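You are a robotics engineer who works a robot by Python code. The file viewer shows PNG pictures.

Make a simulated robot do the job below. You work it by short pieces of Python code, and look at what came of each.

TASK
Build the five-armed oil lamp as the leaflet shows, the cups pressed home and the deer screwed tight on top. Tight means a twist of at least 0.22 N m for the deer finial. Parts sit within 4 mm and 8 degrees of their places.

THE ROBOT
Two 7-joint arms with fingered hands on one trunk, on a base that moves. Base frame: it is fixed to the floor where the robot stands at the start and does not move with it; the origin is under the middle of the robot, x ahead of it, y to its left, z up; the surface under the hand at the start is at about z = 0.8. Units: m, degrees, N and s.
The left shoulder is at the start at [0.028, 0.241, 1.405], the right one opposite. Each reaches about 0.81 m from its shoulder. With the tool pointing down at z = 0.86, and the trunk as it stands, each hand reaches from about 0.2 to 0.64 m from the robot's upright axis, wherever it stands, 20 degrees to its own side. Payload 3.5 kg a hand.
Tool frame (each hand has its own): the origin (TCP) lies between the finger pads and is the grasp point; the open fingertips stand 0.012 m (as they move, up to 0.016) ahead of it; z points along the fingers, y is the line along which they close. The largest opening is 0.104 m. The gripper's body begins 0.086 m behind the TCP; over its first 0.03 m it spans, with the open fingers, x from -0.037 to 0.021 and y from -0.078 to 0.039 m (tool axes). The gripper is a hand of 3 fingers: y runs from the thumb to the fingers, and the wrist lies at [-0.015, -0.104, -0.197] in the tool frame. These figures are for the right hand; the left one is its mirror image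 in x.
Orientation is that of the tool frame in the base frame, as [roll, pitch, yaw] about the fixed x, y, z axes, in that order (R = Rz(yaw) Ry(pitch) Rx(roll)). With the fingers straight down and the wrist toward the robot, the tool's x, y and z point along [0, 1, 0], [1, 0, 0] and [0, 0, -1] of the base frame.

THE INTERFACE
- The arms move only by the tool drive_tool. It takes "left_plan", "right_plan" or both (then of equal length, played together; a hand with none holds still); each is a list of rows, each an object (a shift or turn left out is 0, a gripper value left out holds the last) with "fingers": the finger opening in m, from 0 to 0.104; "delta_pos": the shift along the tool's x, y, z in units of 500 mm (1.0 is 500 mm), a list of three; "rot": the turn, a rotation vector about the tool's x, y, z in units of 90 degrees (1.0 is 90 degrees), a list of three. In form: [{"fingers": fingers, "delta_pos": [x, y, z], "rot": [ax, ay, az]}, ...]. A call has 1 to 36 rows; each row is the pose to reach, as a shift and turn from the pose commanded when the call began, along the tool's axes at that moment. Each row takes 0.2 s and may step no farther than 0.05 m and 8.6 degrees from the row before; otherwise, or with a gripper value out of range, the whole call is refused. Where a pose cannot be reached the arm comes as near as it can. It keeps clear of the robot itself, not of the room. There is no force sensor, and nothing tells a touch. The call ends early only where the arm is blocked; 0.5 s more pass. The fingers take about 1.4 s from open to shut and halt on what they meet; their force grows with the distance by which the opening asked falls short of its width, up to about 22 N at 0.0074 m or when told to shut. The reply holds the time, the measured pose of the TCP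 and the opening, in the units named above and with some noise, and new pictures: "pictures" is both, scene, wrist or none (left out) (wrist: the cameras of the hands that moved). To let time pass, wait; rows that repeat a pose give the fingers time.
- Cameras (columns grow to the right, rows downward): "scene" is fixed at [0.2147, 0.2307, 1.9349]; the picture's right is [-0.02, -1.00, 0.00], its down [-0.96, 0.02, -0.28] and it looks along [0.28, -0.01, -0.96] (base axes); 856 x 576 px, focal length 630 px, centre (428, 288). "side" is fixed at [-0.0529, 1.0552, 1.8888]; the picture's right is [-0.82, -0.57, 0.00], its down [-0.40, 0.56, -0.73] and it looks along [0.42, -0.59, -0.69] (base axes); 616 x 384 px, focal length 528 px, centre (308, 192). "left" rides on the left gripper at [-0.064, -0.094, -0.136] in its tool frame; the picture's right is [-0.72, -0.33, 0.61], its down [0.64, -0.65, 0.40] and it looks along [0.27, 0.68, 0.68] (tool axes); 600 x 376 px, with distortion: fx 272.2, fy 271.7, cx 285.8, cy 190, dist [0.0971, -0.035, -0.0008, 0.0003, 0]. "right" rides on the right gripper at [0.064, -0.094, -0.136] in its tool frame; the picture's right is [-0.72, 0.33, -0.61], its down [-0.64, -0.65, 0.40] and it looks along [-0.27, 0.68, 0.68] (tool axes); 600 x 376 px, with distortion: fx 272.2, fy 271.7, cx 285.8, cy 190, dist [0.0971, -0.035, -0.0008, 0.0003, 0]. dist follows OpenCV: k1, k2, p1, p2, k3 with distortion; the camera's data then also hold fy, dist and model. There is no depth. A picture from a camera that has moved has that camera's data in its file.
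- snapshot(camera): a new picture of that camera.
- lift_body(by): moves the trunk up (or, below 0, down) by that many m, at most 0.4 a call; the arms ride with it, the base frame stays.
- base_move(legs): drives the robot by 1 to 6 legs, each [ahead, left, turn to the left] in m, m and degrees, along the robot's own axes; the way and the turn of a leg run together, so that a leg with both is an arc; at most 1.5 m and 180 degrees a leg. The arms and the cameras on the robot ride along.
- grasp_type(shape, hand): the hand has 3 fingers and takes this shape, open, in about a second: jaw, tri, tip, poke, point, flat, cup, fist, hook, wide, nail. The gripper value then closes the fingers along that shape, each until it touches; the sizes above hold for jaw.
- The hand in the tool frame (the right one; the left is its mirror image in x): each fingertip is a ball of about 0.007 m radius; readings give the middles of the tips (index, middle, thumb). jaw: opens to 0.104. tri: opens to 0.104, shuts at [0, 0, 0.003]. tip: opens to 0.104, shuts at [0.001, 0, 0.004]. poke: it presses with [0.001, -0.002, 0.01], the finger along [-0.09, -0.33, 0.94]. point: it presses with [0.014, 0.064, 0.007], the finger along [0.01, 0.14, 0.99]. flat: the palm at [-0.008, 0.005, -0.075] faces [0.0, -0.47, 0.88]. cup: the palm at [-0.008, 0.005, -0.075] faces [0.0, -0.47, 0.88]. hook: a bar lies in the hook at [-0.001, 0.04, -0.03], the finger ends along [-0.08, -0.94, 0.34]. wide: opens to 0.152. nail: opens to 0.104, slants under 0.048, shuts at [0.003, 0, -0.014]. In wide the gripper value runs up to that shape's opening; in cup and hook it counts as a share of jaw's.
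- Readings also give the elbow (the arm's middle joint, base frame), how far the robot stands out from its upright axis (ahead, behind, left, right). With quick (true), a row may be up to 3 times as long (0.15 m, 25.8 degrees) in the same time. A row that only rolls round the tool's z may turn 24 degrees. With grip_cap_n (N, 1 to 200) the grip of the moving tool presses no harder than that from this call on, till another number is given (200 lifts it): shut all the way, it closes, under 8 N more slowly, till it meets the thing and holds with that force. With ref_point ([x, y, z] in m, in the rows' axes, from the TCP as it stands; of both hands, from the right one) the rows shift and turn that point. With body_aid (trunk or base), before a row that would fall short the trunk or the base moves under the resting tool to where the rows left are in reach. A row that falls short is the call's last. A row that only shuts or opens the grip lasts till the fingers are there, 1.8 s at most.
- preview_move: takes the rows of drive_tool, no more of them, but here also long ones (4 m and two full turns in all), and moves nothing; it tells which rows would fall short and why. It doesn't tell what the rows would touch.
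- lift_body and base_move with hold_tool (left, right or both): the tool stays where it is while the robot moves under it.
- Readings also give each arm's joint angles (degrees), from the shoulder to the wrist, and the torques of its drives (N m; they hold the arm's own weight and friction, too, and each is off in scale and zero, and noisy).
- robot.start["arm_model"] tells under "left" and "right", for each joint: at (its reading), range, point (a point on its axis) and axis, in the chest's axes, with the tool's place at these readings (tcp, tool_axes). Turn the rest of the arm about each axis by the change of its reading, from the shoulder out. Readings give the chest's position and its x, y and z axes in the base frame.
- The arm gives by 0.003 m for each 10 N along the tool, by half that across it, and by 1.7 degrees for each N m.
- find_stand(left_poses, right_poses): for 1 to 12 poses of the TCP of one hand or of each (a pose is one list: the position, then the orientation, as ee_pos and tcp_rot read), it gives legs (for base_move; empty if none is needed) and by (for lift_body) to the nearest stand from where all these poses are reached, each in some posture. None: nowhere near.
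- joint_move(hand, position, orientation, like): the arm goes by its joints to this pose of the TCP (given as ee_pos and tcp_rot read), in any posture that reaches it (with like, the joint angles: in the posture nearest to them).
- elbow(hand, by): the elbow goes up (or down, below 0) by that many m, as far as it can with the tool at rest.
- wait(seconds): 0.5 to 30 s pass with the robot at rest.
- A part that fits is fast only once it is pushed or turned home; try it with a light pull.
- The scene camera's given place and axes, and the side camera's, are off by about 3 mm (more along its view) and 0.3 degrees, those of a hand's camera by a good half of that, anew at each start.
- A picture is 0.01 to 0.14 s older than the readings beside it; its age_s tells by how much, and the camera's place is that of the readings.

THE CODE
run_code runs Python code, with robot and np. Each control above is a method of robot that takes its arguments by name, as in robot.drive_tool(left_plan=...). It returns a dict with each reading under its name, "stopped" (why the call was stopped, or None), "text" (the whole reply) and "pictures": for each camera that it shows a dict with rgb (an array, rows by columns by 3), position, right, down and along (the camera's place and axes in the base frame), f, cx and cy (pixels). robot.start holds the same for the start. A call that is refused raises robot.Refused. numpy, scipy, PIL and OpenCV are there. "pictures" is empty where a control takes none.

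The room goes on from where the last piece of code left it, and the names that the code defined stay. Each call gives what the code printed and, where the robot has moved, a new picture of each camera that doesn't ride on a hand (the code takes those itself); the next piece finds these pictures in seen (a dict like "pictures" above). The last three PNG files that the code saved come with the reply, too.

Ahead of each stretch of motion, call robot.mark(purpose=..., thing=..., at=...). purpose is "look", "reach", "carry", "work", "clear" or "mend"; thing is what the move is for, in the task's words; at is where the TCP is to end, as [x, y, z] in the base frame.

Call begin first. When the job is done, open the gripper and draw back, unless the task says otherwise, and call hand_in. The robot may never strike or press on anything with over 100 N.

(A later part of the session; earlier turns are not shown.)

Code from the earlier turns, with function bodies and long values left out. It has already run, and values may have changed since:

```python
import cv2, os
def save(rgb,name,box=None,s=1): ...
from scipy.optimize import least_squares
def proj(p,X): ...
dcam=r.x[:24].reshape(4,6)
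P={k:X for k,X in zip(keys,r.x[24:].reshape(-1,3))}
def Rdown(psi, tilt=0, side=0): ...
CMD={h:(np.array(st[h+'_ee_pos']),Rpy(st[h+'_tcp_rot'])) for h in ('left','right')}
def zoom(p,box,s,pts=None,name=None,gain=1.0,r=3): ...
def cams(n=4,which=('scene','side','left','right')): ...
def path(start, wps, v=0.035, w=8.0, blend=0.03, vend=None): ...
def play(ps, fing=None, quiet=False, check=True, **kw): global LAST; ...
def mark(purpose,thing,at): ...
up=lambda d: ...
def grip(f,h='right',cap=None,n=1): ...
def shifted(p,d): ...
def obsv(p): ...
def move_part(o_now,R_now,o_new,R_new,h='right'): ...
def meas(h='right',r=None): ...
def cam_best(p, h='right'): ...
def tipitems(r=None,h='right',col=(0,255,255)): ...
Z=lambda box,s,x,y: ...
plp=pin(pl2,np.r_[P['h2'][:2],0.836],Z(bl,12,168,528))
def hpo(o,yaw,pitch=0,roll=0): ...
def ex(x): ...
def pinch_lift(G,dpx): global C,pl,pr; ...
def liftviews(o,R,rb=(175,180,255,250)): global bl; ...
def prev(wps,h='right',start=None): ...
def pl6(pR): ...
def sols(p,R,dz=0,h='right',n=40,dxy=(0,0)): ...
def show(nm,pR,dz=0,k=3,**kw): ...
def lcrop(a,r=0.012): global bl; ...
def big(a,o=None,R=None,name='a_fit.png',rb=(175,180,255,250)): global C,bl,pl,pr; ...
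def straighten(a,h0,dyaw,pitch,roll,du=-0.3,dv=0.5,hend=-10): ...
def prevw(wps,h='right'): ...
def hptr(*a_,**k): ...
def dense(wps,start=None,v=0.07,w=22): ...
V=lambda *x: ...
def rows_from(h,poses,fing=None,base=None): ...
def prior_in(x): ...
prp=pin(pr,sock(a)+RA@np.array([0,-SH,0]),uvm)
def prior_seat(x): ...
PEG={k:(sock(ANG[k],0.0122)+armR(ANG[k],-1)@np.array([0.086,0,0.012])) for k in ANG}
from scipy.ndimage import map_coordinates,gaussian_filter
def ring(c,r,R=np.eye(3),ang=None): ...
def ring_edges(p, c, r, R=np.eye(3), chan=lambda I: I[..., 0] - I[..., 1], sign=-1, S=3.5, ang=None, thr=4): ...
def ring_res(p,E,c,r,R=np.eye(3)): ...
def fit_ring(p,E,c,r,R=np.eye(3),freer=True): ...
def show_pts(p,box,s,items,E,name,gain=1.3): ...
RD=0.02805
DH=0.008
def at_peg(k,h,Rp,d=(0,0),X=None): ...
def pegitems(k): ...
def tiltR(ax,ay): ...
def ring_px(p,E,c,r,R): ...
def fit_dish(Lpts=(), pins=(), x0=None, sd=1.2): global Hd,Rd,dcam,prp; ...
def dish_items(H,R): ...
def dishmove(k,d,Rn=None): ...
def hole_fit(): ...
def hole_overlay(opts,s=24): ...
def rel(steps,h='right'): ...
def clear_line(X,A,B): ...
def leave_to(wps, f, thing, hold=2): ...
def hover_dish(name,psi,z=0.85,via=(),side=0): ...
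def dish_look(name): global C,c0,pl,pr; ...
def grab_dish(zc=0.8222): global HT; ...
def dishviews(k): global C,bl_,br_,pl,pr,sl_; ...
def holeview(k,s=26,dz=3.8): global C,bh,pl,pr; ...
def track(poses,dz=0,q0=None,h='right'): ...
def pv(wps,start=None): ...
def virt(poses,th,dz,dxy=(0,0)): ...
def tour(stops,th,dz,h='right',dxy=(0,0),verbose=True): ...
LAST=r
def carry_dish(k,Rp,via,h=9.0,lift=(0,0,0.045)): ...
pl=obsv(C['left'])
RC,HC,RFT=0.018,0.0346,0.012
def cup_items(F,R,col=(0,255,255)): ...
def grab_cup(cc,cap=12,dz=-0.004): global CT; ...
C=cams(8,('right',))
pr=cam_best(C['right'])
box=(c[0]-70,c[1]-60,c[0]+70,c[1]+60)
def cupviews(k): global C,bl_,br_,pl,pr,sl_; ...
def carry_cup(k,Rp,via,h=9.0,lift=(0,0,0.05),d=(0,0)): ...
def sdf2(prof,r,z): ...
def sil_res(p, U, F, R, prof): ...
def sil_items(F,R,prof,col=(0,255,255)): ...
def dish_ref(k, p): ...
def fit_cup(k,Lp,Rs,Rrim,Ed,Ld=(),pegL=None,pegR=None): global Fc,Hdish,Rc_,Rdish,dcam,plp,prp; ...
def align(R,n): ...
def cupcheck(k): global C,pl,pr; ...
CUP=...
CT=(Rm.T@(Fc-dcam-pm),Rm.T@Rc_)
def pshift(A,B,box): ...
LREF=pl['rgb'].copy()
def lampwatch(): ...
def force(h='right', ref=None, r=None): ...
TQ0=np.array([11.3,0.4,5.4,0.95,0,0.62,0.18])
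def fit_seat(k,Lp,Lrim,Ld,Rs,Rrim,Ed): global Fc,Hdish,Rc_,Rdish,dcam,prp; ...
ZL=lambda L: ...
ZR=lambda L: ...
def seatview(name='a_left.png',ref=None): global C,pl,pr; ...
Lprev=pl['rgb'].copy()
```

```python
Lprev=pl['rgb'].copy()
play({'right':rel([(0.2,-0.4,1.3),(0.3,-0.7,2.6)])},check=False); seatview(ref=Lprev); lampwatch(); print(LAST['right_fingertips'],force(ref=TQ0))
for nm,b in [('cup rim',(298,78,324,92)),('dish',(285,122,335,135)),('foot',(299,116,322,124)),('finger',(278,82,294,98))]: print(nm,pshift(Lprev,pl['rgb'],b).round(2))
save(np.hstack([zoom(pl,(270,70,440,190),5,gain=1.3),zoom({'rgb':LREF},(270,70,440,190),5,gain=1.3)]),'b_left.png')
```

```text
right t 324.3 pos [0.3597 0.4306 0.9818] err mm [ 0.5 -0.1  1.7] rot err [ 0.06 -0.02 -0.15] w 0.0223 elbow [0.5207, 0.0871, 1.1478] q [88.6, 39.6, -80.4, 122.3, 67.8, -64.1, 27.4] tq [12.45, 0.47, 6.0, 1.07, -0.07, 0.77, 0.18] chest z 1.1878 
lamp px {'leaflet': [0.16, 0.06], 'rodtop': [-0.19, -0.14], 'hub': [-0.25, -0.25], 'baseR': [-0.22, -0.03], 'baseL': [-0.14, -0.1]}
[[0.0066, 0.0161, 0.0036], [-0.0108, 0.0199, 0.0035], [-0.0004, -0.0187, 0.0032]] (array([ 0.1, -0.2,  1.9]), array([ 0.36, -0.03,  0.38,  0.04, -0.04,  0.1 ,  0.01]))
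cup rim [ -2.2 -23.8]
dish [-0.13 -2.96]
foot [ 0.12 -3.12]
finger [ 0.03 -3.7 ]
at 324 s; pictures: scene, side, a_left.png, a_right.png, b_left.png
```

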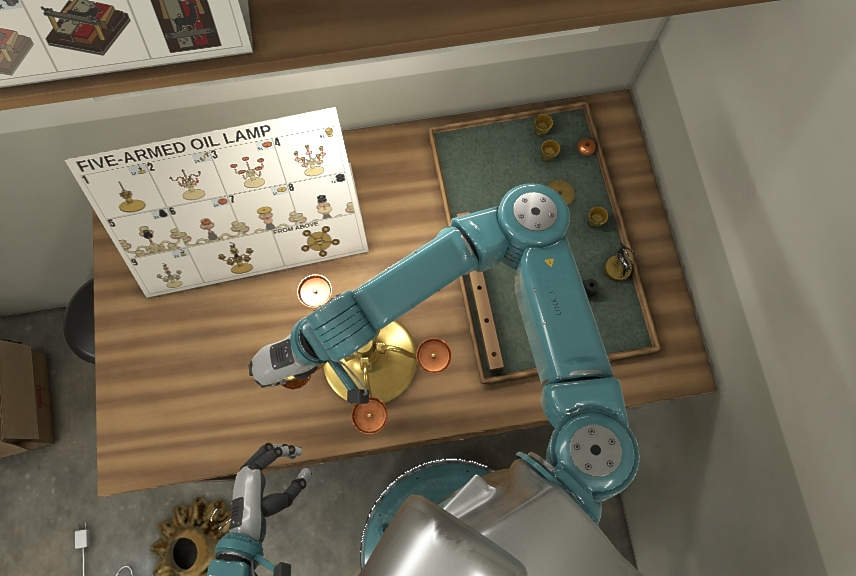

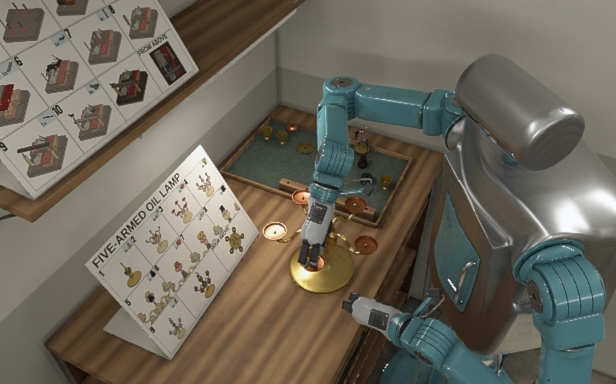

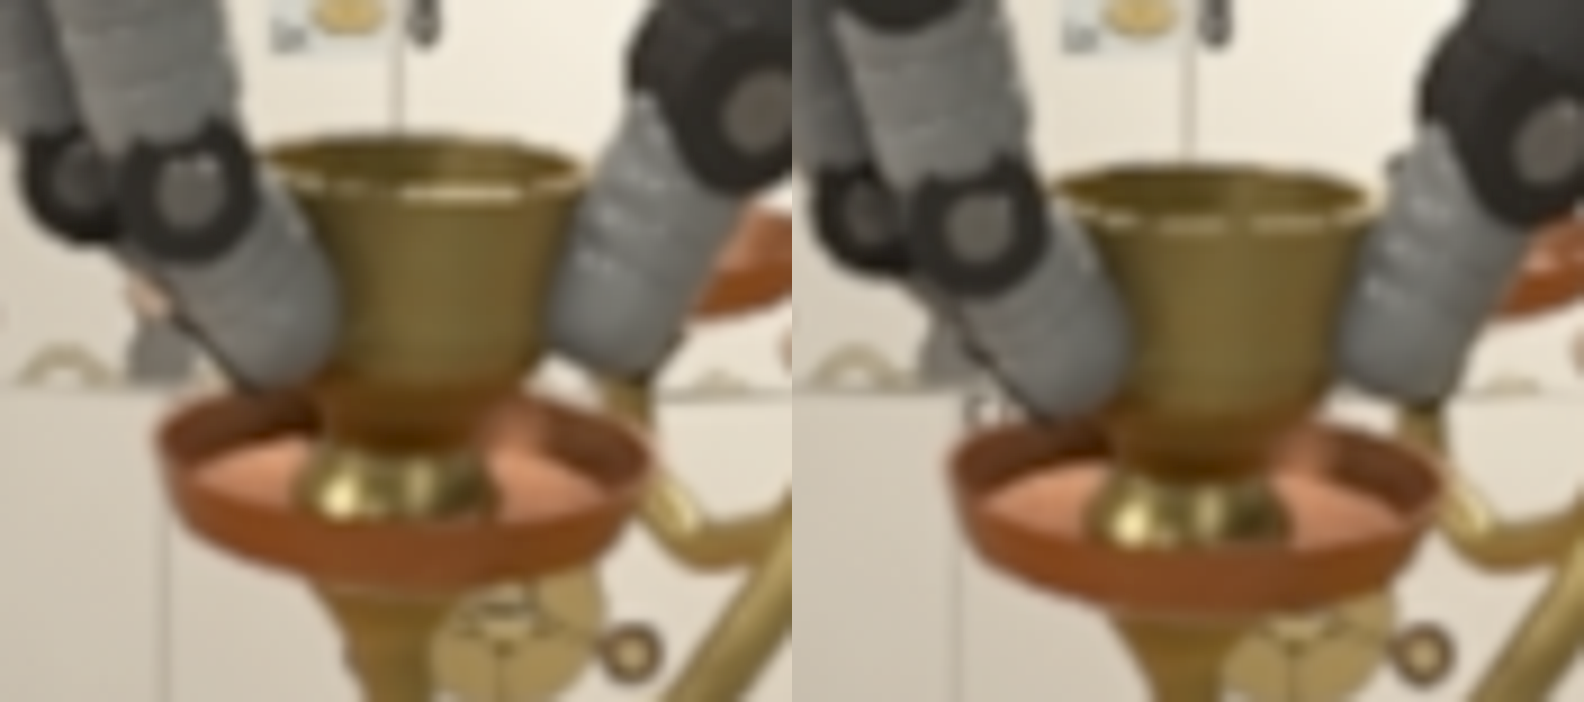

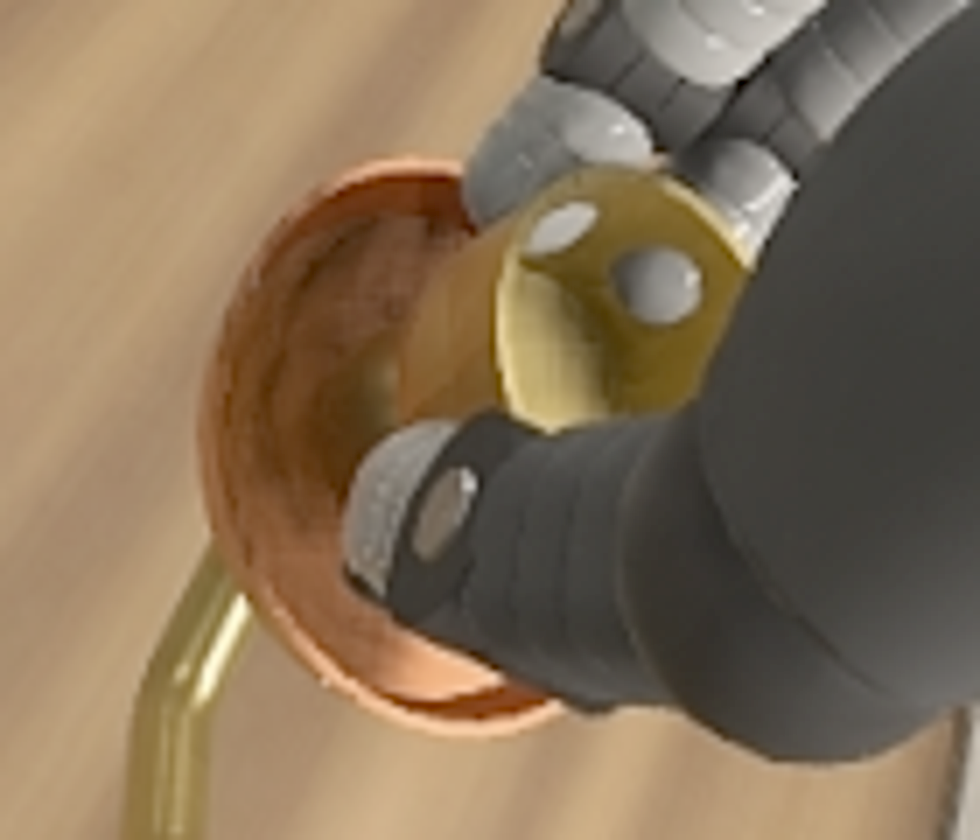

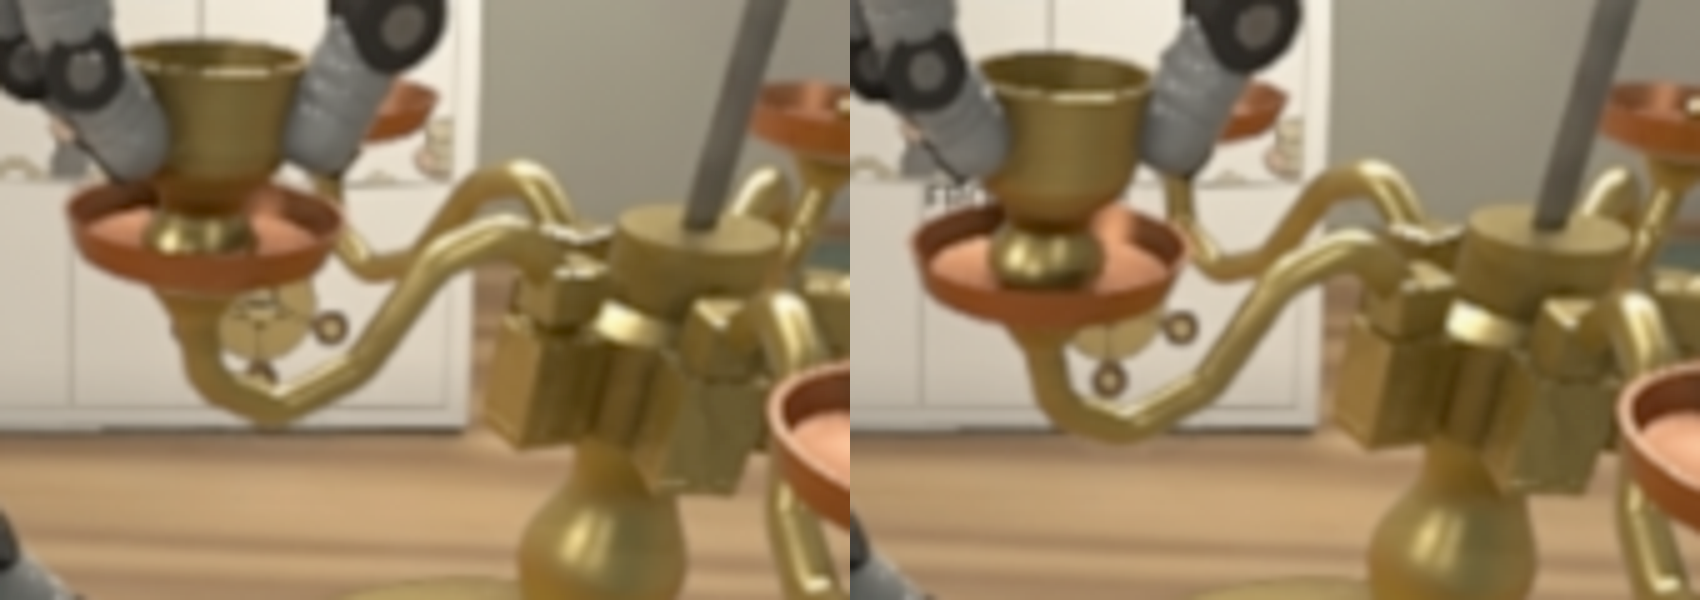

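```python
play({'right':rel([(0,0.3,-2.5),(-0.2,0.6,-5.0),(-0.3,0.9,-7.2),(-0.4,1.0,-8.8)])},check=False); seatview(); lampwatch(); print(force(ref=TQ0))
for nm,b in [('blockE',(374,119,392,136)),('bendE',(310,140,345,160))]: print(nm,pshift(LREF,pl['rgb'],b).round(2))
save(np.hstack([zoom(pl,(270,70,440,190),5,gain=1.3),zoom({'rgb':LREF},(270,70,440,190),5,gain=1.3)]),'a_left.png')
```

```text
right t 325.6 pos [0.3592 0.4318 0.9739] err mm [0.4 0.1 2.6] rot err [ 0.04 -0.04 -0.16] w 0.0242 elbow [0.5232, 0.0864, 1.1418] q [87.6, 39.2, -80.9, 122.1, 66.3, -63.6, 27.6] tq [10.16, -0.14, 4.33, 1.07, -0.03, 0.32, 0.17] chest z 1.1879 
lamp px {'leaflet': [0.29, 0.12], 'rodtop': [-0.61, -0.29], 'hub': [-0.55, -0.18], 'baseR': [-0.57, -0.26], 'baseL': [-0.31, -0.23]}
(array([ 0.1,  0.3, -3. ]), array([ 0.36, -0.04,  0.38,  0.04, -0.04,  0.09,  0.01]))
blockE [-0.37 -0.04]
bendE [-0.33  0.16]
at 326 s; pictures: scene, side, a_right.png, a_left.png
```

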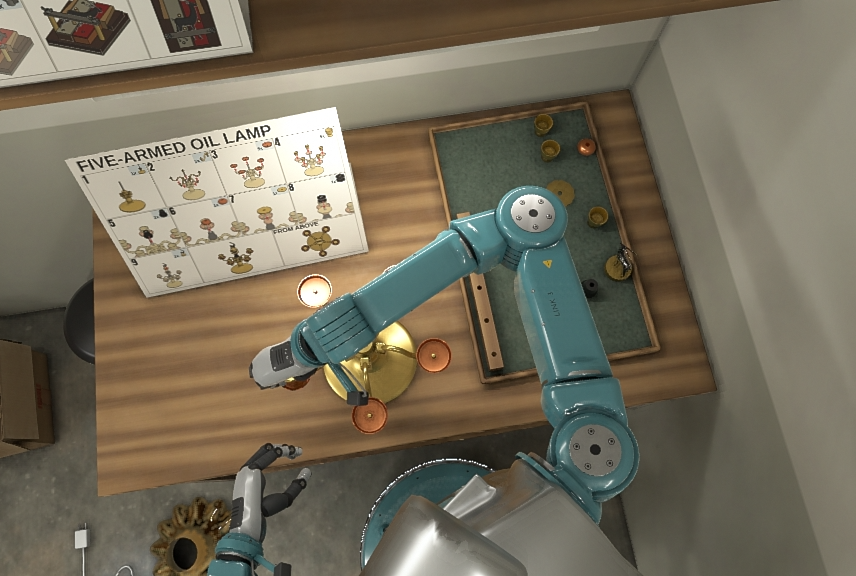

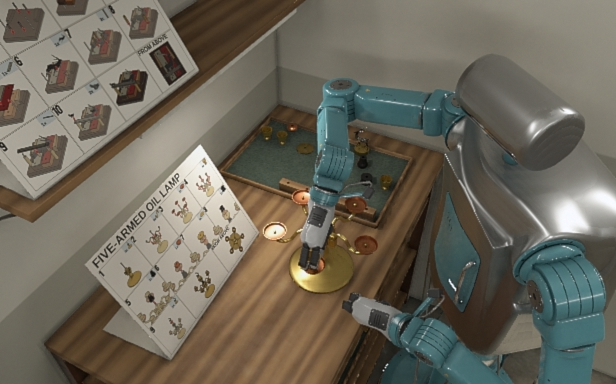

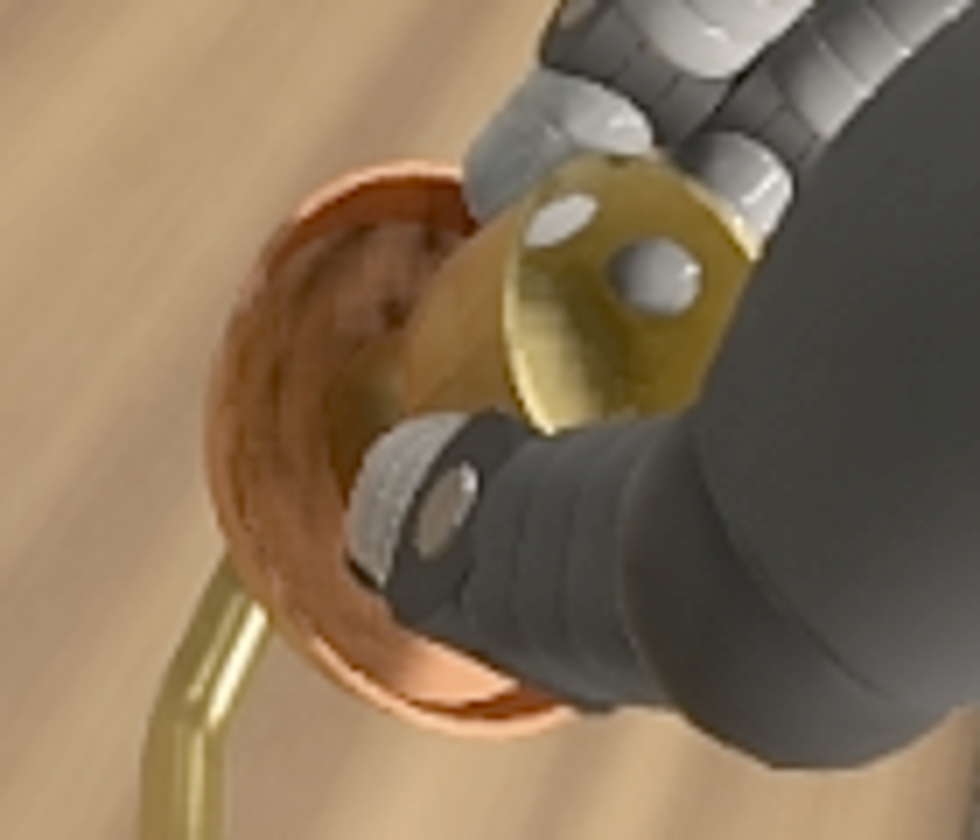

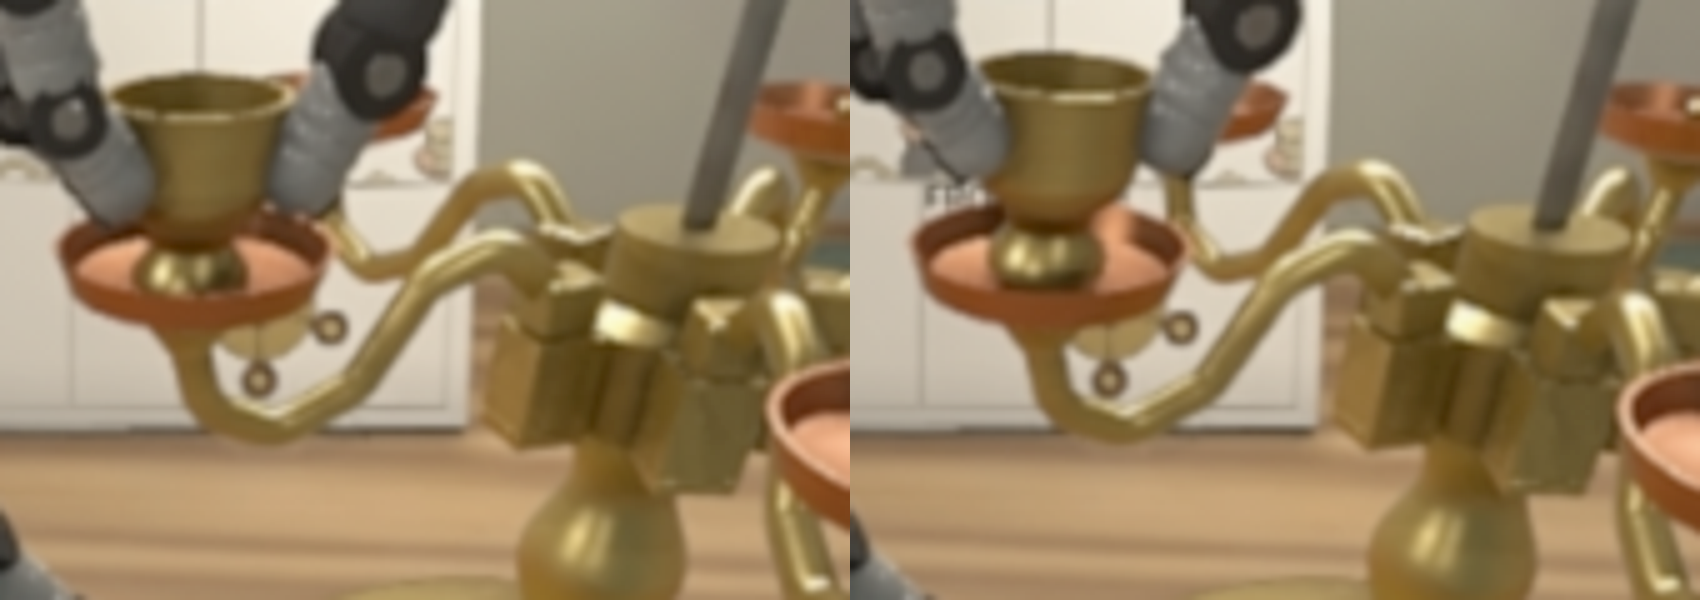

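```python
def sil_contour(p,F,R,prof,step=3.0,s=8):
    rs=[proj(p,ring(F+R[:,2]*h,max(r,1e-4),R)) for r,h in prof[1:-1]]; o=np.floor(np.vstack(rs).min(0))-3; sz=np.ceil((np.vstack(rs).max(0)+3-o)*s).astype(int)
    m=np.zeros((sz[1],sz[0]),np.uint8)
    for a_,b_ in zip(rs[:-1],rs[1:]): cv2.fillConvexPoly(m,cv2.convexHull(np.round((np.vstack([a_,b_])-o)*s-0.5).astype(np.int32)),255)
    c=max(cv2.findContours(m,cv2.RETR_EXTERNAL,cv2.CHAIN_APPROX_NONE)[0],key=len)[:,0,:].astype(float); c=(c+0.5)/s+o
    T=np.roll(c,-s,0)-np.roll(c,s,0); T/=np.linalg.norm(T,axis=1)[:,None]; N=np.c_[T[:,1],-T[:,0]]
    if ((c-c.mean(0))*N).sum()<0: N=-N
    k=int(step*s); return c[::k],N[::k]
def sil_edges(p,F,R,prof,chan,S=3.0,thr=3,step=3.0,ok=None):
    I=gaussian_filter(chan(p['rgb'].astype(float)),0.5); U,N=sil_contour(p,F,R,prof,step); s=np.arange(-S,S+.01,0.1); out=[]
    for u,n in zip(U,N):
        q=u+s[:,None]*n-0.5; v=map_coordinates(I,[q[:,1],q[:,0]],order=3,mode='nearest'); g=-np.gradient(v,0.1); i=g.argmax()
        if 1<i<len(s)-2 and g[i]>thr:
            e=u+s[i]*n; px=lambda t:p['rgb'][int(np.clip(t[1],0,375)),int(np.clip(t[0],0,599))].astype(float)
            if ok is None or ok(px(e-2*n),px(e+2.5*n)): out.append(e)
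    return np.array(out)
isfelt=lambda c:c[1]>c[0]-1 and c[1]>c[2]+2 and c[0]-c[2]<0.3*c[0]+2
def look_part(F0,prof,chan=lambda I:I[...,0]-I[...,2],ok=lambda a,b:isfelt(b) and not isfelt(a),W=70):
    global C,pr,pl,F1,box
    C=cams(8); pr=cam_best(C['right']); pl=obsv(C['left']); F1=np.array(F0,float)
    for S in (6,3,2):
        U=sil_edges(pr,F1,np.eye(3),prof,chan,S=S,ok=ok); f=lambda x:sil_res(pr,U,F1+np.r_[x,0]/1000,np.eye(3),prof)
        s=least_squares(f,np.zeros(2),loss='soft_l1',f_scale=0.3,jac=lambda x:np.array([(f(x+0.05*e)-f(x-0.05*e))/0.1 for e in np.eye(2)]).T,max_nfev=12); F1=F1+np.r_[s.x,0]/1000
    pm,Rm=meas('right'); print('part at',F1.round(4),'n',len(U),'res',np.median(np.abs(s.fun)).round(2),'mean',s.fun.mean().round(2),'in tool',(Rm.T@(F1-pm)*1000).round(1))
    c=proj(pr,F1+up(prof[:,1].max()/2))[0].astype(int); box=(c[0]-W,c[1]-W+10,c[0]+W,c[1]+W-10)
    show_pts(pr,box,int(560/W),sil_items(F1,np.eye(3),prof)+tipitems(),U,'a_right.png'); print(np.array(box))
def travel(wps,f0,f1,thing,at,v=0.035,blend=0.02,k0=4):
    ps=path(CMD['right'],wps,v=v,w=8,blend=blend); n=len(ps); mark('reach',thing,at)
    r=play({'right':ps},{'right':list(np.interp(np.arange(n),[0,k0,k0+4],[f0,f0,f1]))}); print(n,'rows'); return r
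def let_go(f,thing):
    mark('clear',thing,CMD['right'][0]+up(0.04)); play({'right':[CMD['right']]},{'right':[f]},check=False,quiet=True)
let_go(0.054,'cup')
p0,R0=CMD['right']; Rg=Rdown(60); t=np.r_[(P['c3']+Rg@np.array([0.001,0,0]))[:2]+[-0.001,0.003],0.872]
travel([(p0+up(0.055),R0),(np.array([0.50,0.41,1.04]),Rdown(80)),(np.array([0.68,0.15,0.99]),Rg),(t+up(0.05),Rg),(t,Rg)],0.054,0.054,'cup',np.r_[t[:2],0.84])
look_part(np.r_[P['c3'][:2],0.809],CUP); save(pl['rgb'],'a_left.png',box=(270,0,600,220),s=5)
```

```text
right t 332.4 pos [ 0.804  -0.0221  0.8735] err mm [-0.3 -1.7  1.5] rot err [ 0.33  0.06 -0.02] w 0.0529 elbow [0.4965, -0.0804, 1.1318] q [70.3, 70.3, -76.0, 26.8, 134.3, -62.9, -76.0] tq [7.85, 7.91, 2.86, 0.22, 0.48, 0.19, 0.23] chest z 1.1887 
24 rows
part at [ 0.8054 -0.0232  0.809 ] n 38 res 0.11 mean 0.02 in tool [-2.  -0.5 64.4]
[170 201 310 321]
at 332 s; pictures: scene, side, a_right.png, a_left.png
```

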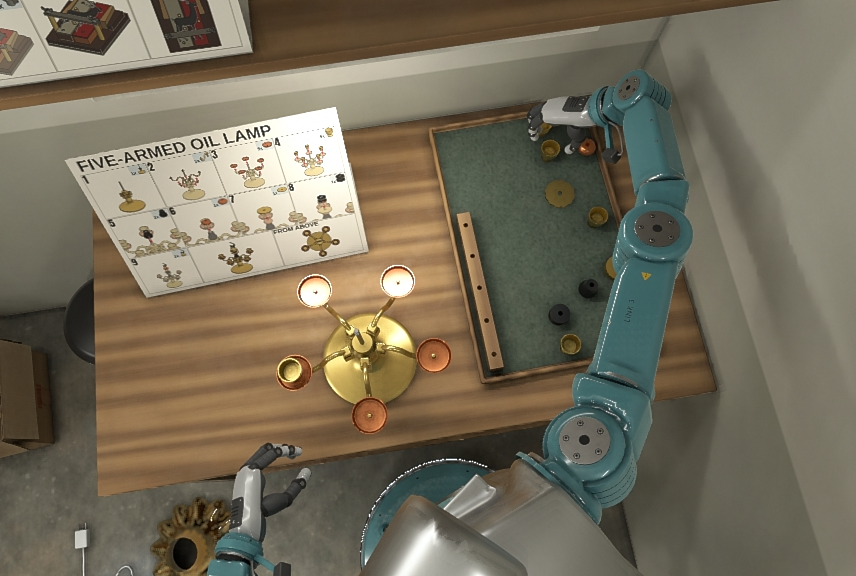

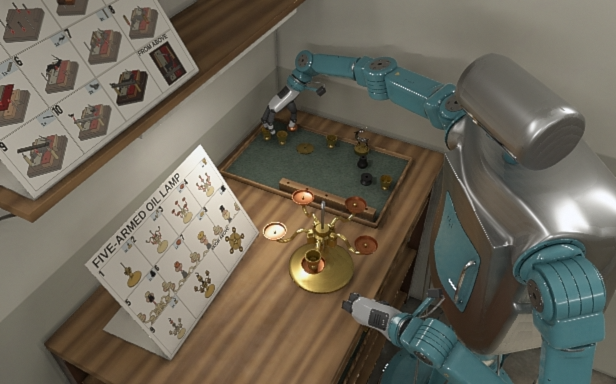

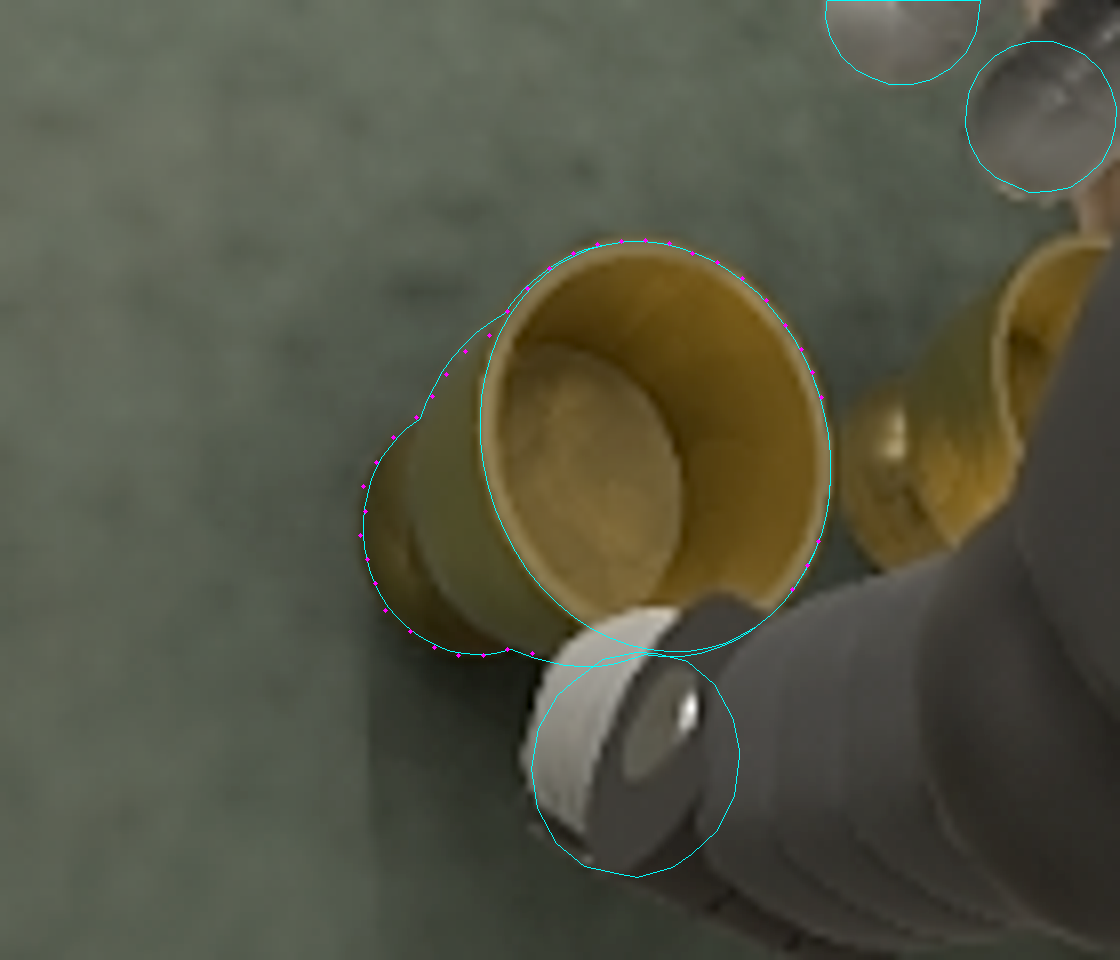

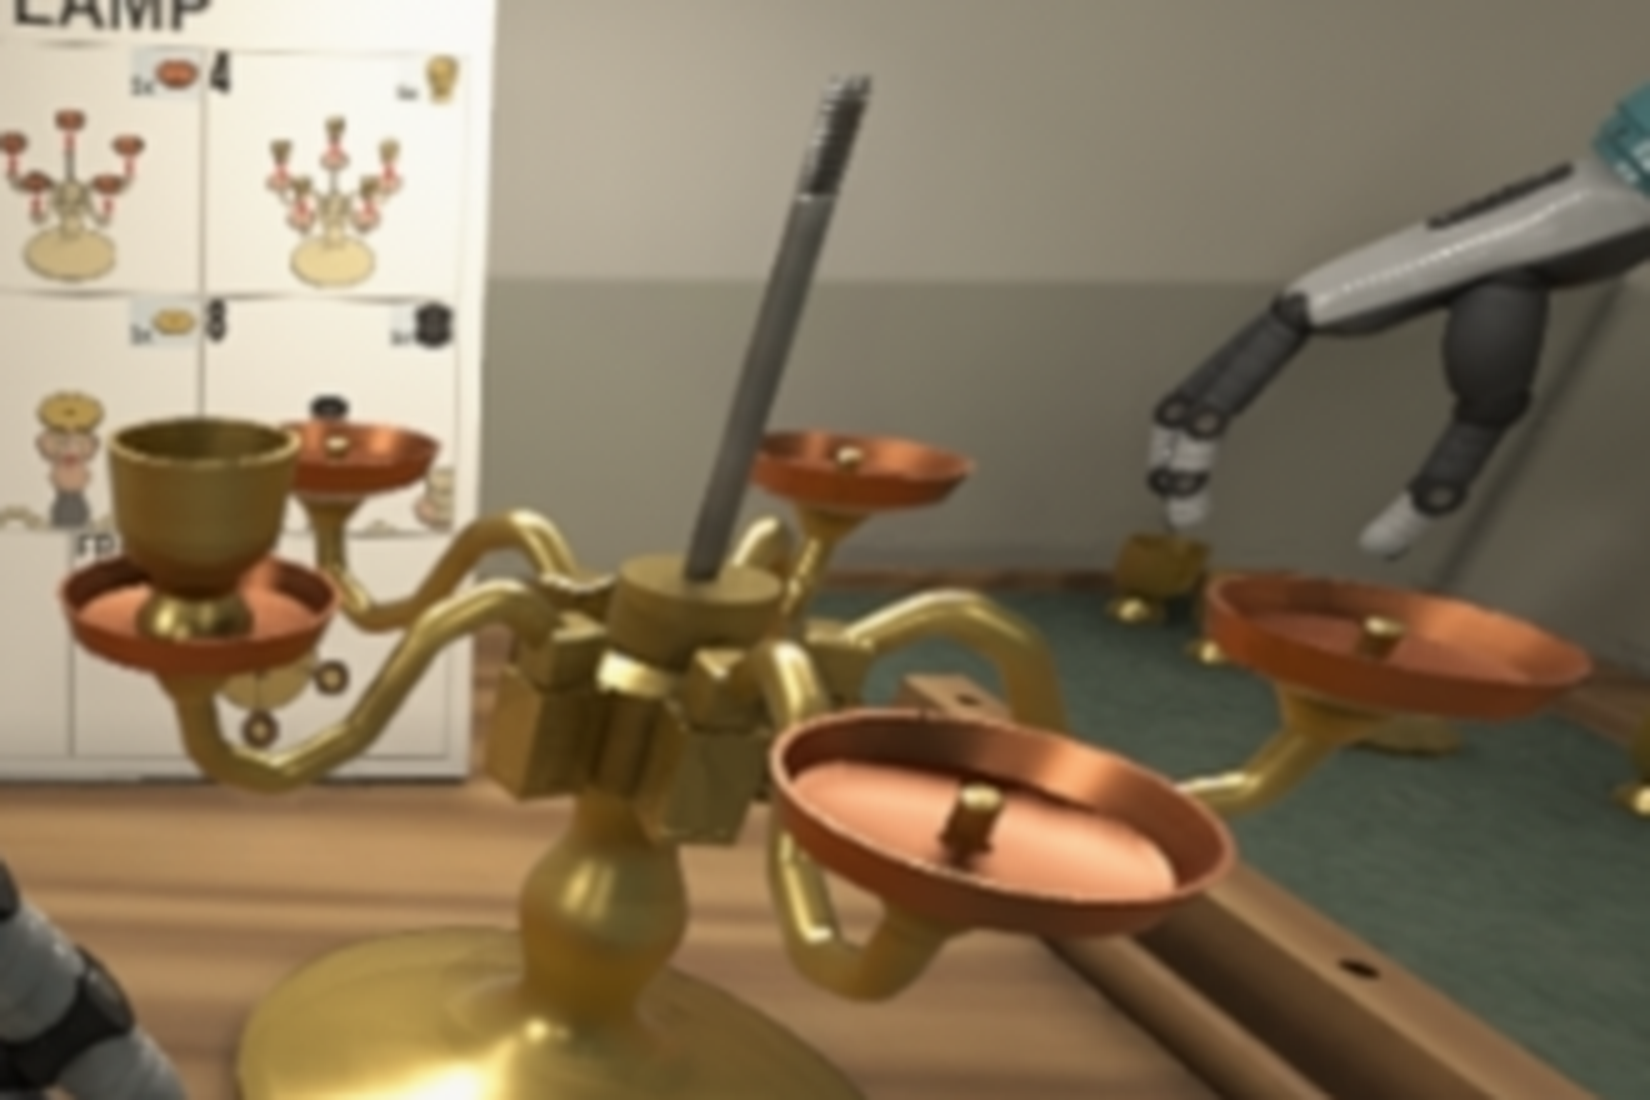

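```python
CUP=np.array([(0,0),(11.5,0),(11.9,1.0),(11.3,2.8),(9.3,5.6),(7.9,7.5),(7.6,10),(8.8,13),(12.6,15.3),(15.1,18),(16.1,21),(16.5,27),(17.2,32),(18,34.2),(17.8,35.2),(0,35.2)],float)/1000
def grab_cup(F,cap=12,zt=0.8406):
    global CT
    p0,R0=CMD['right']; pm,Rm=meas('right'); tg=np.r_[(F+R0@np.array([0.0006,0,0]))[:2],zt]; d=tg-pm-up(0.0005); p1=p0+d
    mark('reach','cup',tg)
    ps=[(np.r_[(p0+0.85*d)[:2],p1[2]+0.019],R0),(p1+up(0.007),R0),(p1,R0)]
    play({'right':ps},{'right':[0.053,0.050,0.045]},check=False); pm,Rm=meas('right'); x0=Rm.T@(F-pm); print('cup in tool',(x0*1000).round(1))
    r=grip(0.022,cap=cap); t=np.array(r['right_fingertips']); assert r['right_width']>0.0225 or t[1,1]>0.02 or t[0,1]>0.02
    pm,Rm=meas('right'); CT=(np.array([x0[0]-0.001,0.0005,pm[2]-0.809]),Rm.T@np.eye(3))
grab_cup(F1)
carry_cup('A',Rdown(60),[(np.array([0.68,0.13,0.99]),Rdown(60)),(np.array([0.56,0.33,1.035]),Rdown(60))],h=7,d=(-1.5,1.0))
```

```text
right t 334.0 pos [ 0.8016 -0.0216  0.84  ] err mm [-3.6 -0.4  1.4] rot err [ 0.22  0.13 -0.03] w 0.0446 elbow [0.5055, -0.0431, 1.1071] q [67.7, 62.3, -74.2, 12.4, 137.1, -65.6, -83.8] tq [8.77, 8.12, 1.83, -0.29, 0.57, -0.04, 0.19] chest z 1.1874 
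cup in tool [-4.3  0.5 31. ]
right t 335.9 pos [ 0.8016 -0.0216  0.84  ] err mm [-3.6 -0.4  1.3] rot err [ 0.23  0.13 -0.03] w 0.0266 elbow [0.5052, -0.0509, 1.1084] q [67.0, 63.7, -73.5, 15.3, 136.5, -64.6, -82.6] tq [8.58, 8.25, 2.07, -0.27, 0.59, 0.01, 0.2] chest z 1.1879 
tips [[0.0066, 0.018, 0.0044], [-0.0109, 0.0193, 0.0039], [0.0001, -0.0211, 0.0025]]
right t 340.5 pos [0.4939 0.4047 0.9939] err mm [ 0.7 -1.8  0.7] rot err [ 0.06  0.16 -0.03] w 0.0261 elbow [0.5259, 0.0403, 1.1464] q [85.6, 48.2, -73.6, 117.2, 57.2, -76.0, 51.4] tq [11.31, 1.37, 5.45, 1.39, -0.26, 0.58, 0.17] chest z 1.1884 
22 [[0.0066, 0.018, 0.0044], [-0.0111, 0.0201, 0.0044], [-0.0006, -0.0227, 0.003]]
[198 194 338 314] [308  48 370 102] 18
at 341 s; pictures: scene, side, a_right.png, a_left.png
```

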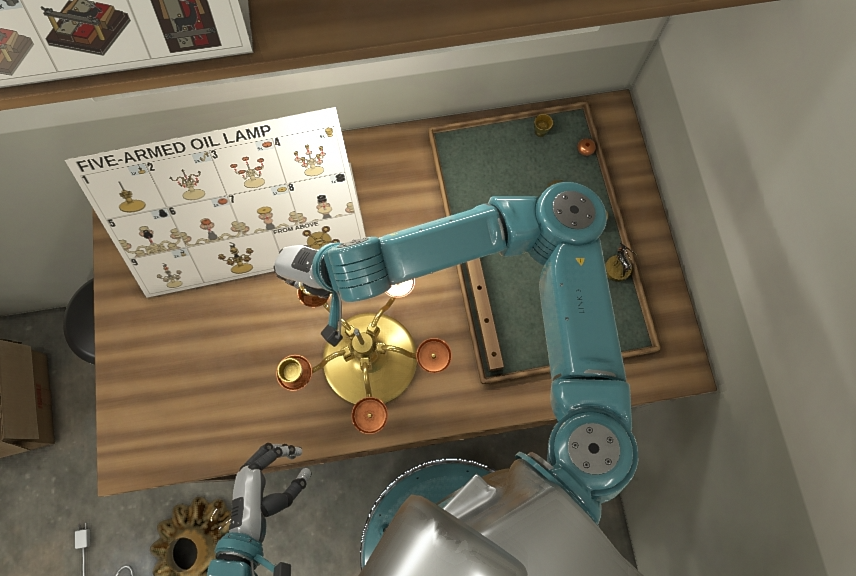

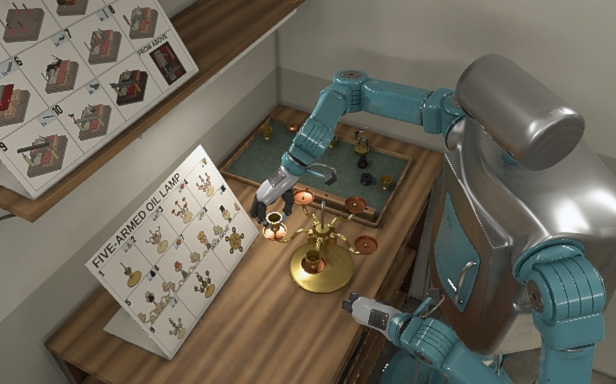

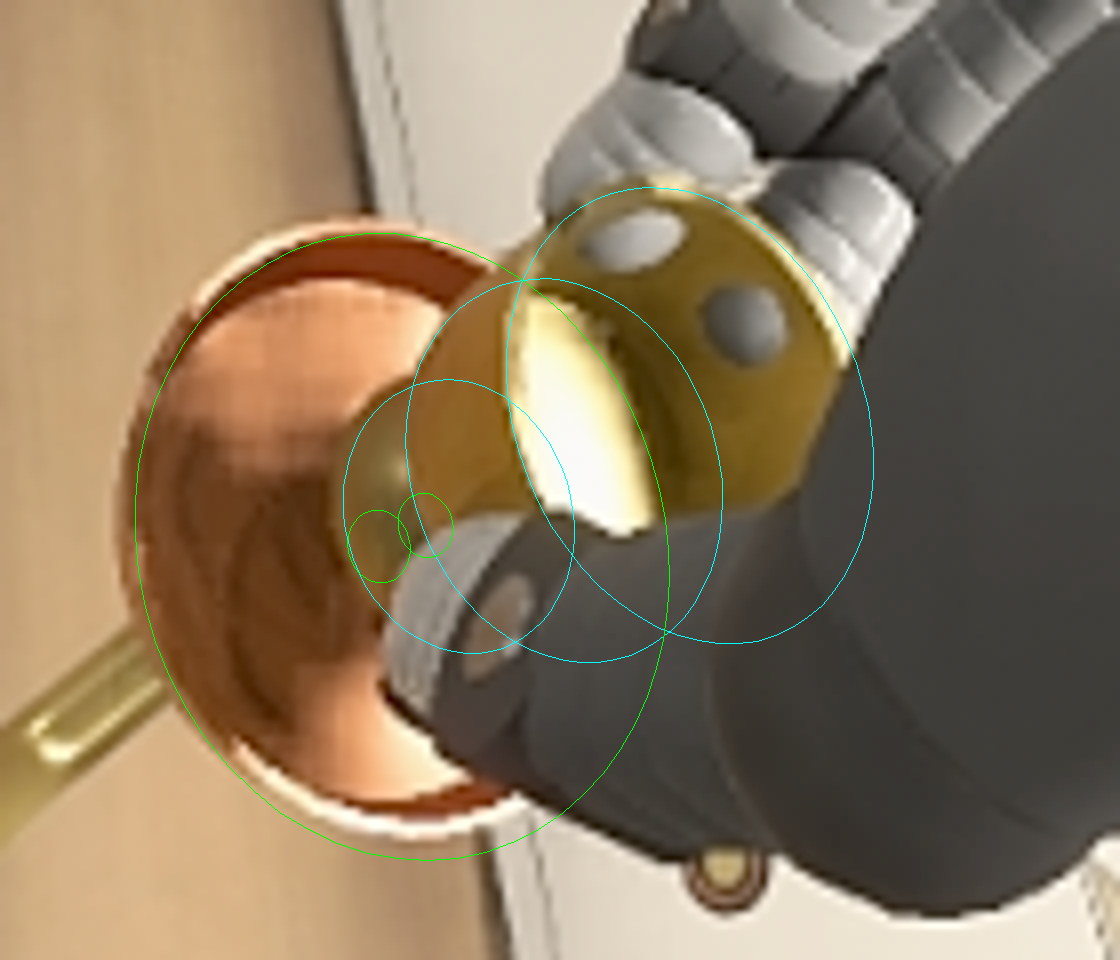

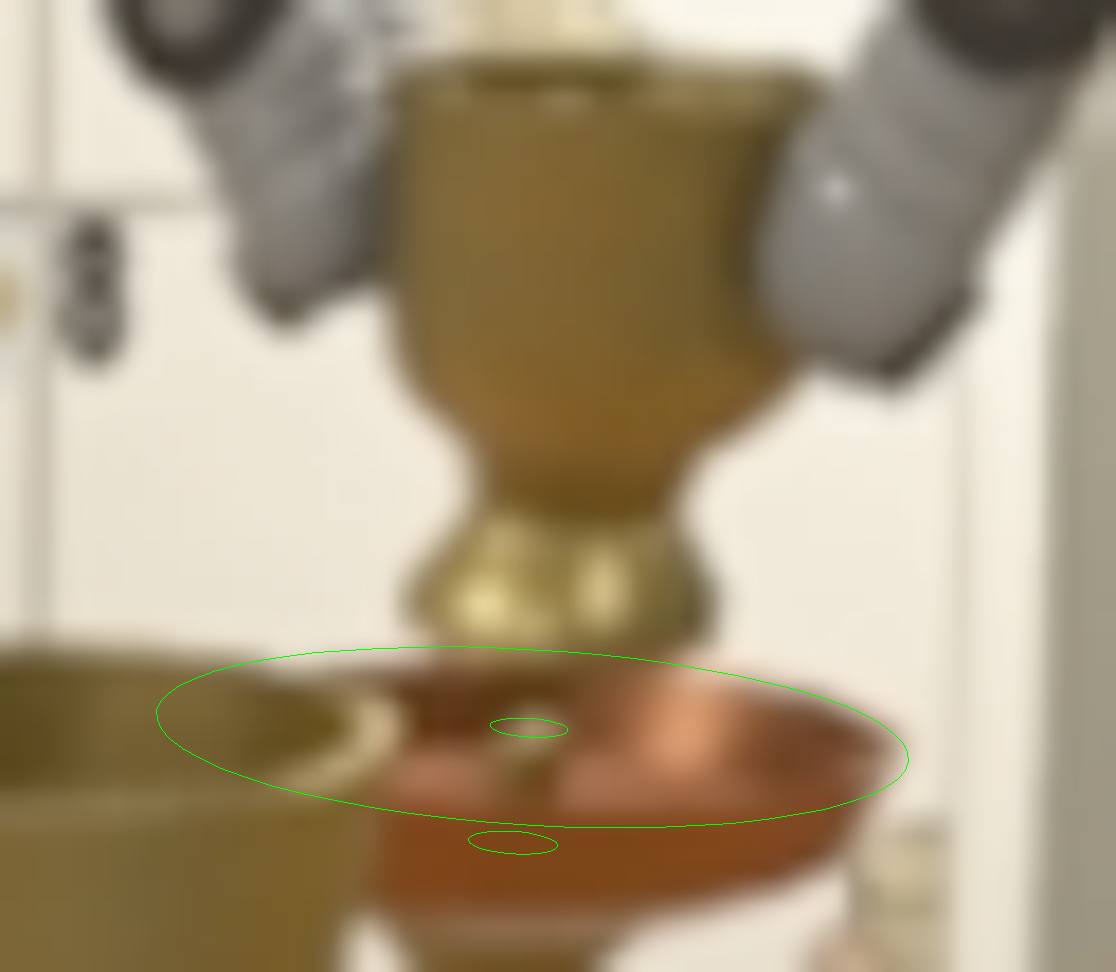

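```python
Lp=ZL([(388,300),(398,365),(430,415),(470,465),(472,500),(440,545),(405,595),(718,600),(700,545),(680,505),(700,462),(750,428),(800,382),(480,58),(600,58),(720,63)])
Ld=ZL([(760,678),(850,715),(900,752),(420,808),(520,815),(640,818),(760,808),(840,790)])
Rs=ZR([(408,377),(370,395),(340,430),(328,480),(335,540),(355,590),(430,345),(460,295),(500,258)])
Rrim=ZR([(660,173),(720,185),(790,232),(830,290),(850,350),(560,215),(520,280),(503,350),(510,420),(535,485)])
Ed=ZR([(350,214),(420,221),(490,255),(270,230),(200,285),(140,385),(115,490),(120,580),(160,680),(230,765),(320,823),(420,840),(500,822)])
fit_cup('A',Lp,Rs,Rrim,Ed,Ld,pegL=Z(bl_,sl_,526,782))
```

```text
foot - peg [-0.8 -0.9  7.2] tilt [ 1.9 -0.2] cam off [ 3.1 -0.5 -2.6] dish [-0.1  0.2 -0.2] [0.9 1.3] foot in tool [-2.5 -0.7 28.9] rms 0.89
at 341 s; pictures: a_right.png, a_left.png
```

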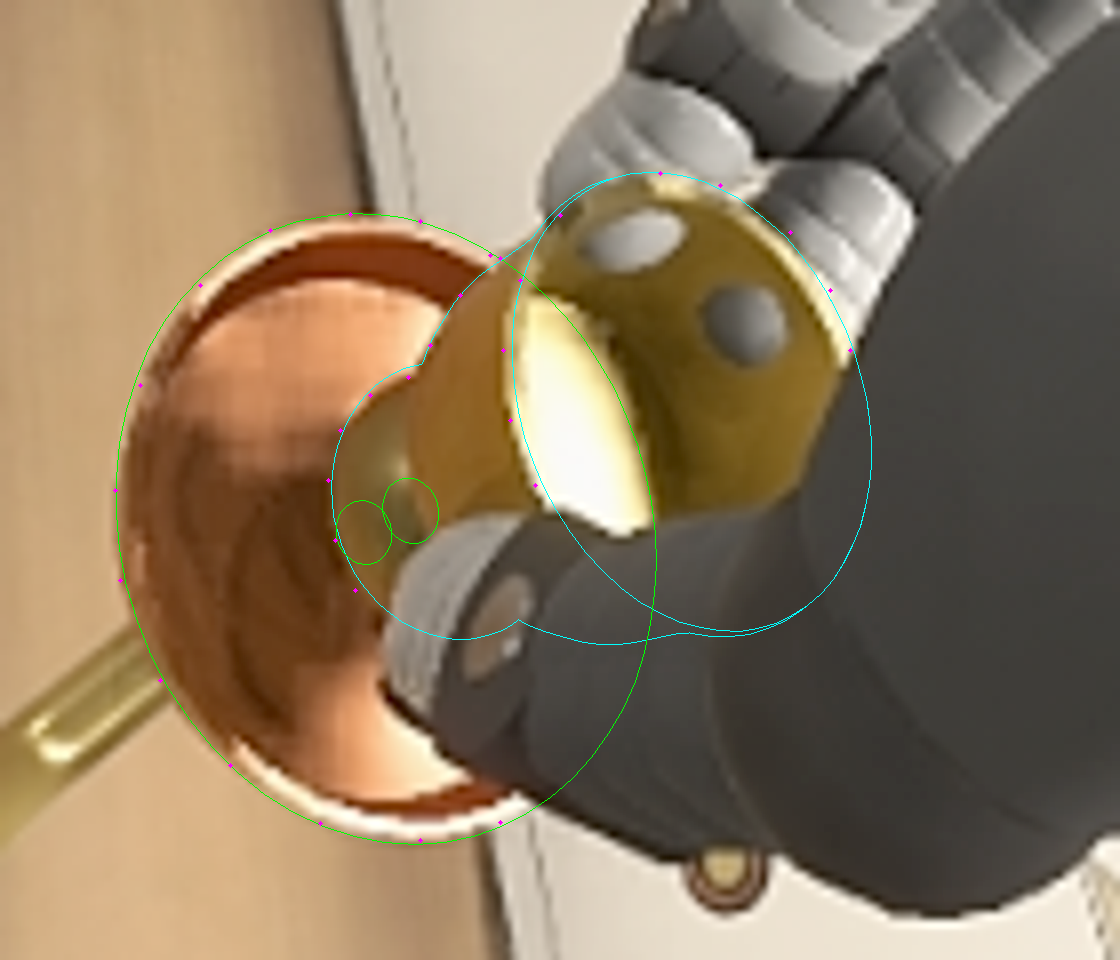

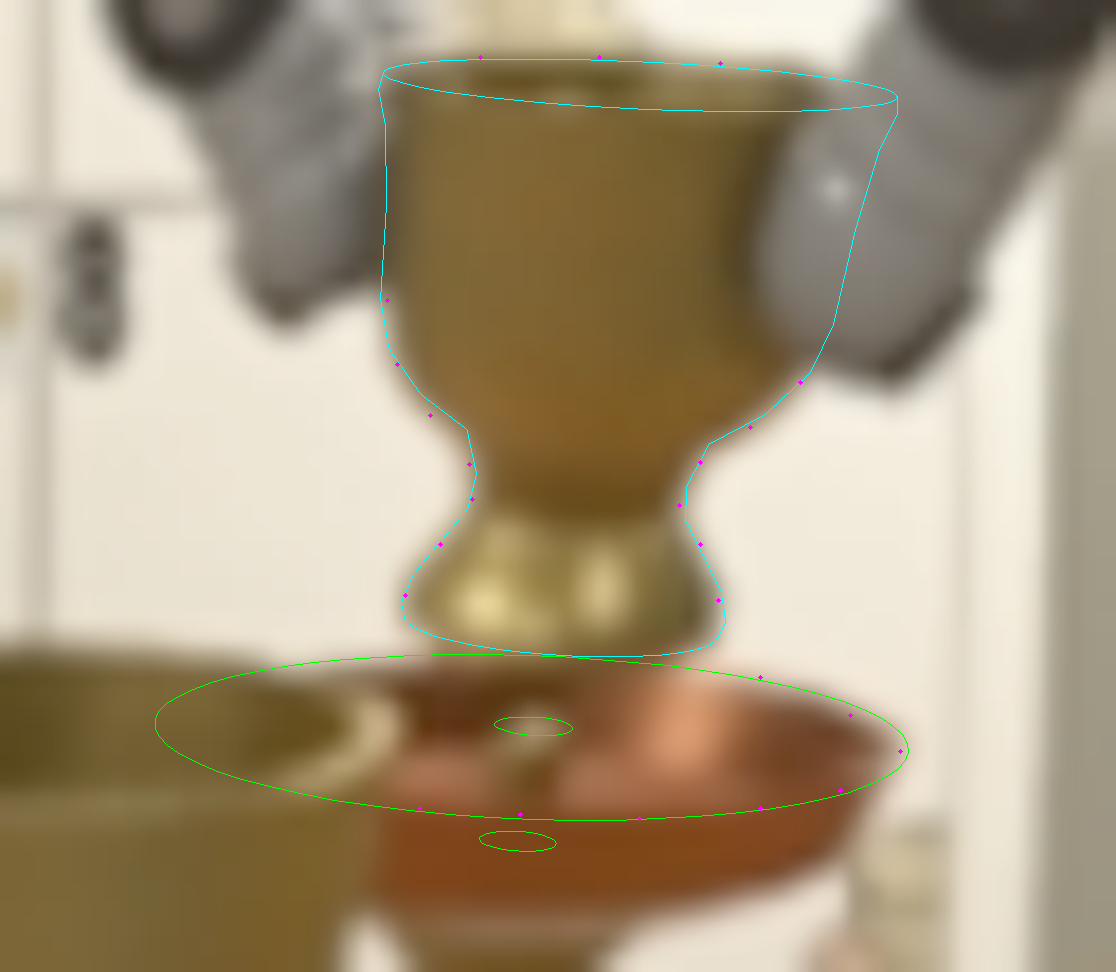

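```python
pm,Rm=meas('right'); CT=(Rm.T@(Fc-dcam-pm),Rm.T@Rc_)
pe,Re=move_part(Fc,Rc_,PEG['A']+np.array([-0.0002,0.0003,0.0015]),align(Rc_,Rdish[:,2]))
play({'right':[(pe+up(0.003),Re),(pe,Re)]},check=False); cupcheck('A')
```

```text
right t 341.4 pos [0.4936 0.4074 0.9876] err mm [ 0.3 -1.1  0.4] rot err [ 0.07  0.08 -0.01] w 0.0261 elbow [0.5252, 0.0475, 1.1433] q [85.7, 46.7, -74.5, 116.5, 56.1, -77.4, 51.5] tq [11.35, 0.43, 5.49, 1.33, -0.31, 0.37, 0.23] chest z 1.1884 
by readings foot - peg [-0.6  1.1  1. ] px/mm right [[9.4, 0.9], [-0.1, -11.4], [6.2, -2.4]]
at 341 s; pictures: scene, side, a_right.png, a_left.png
```

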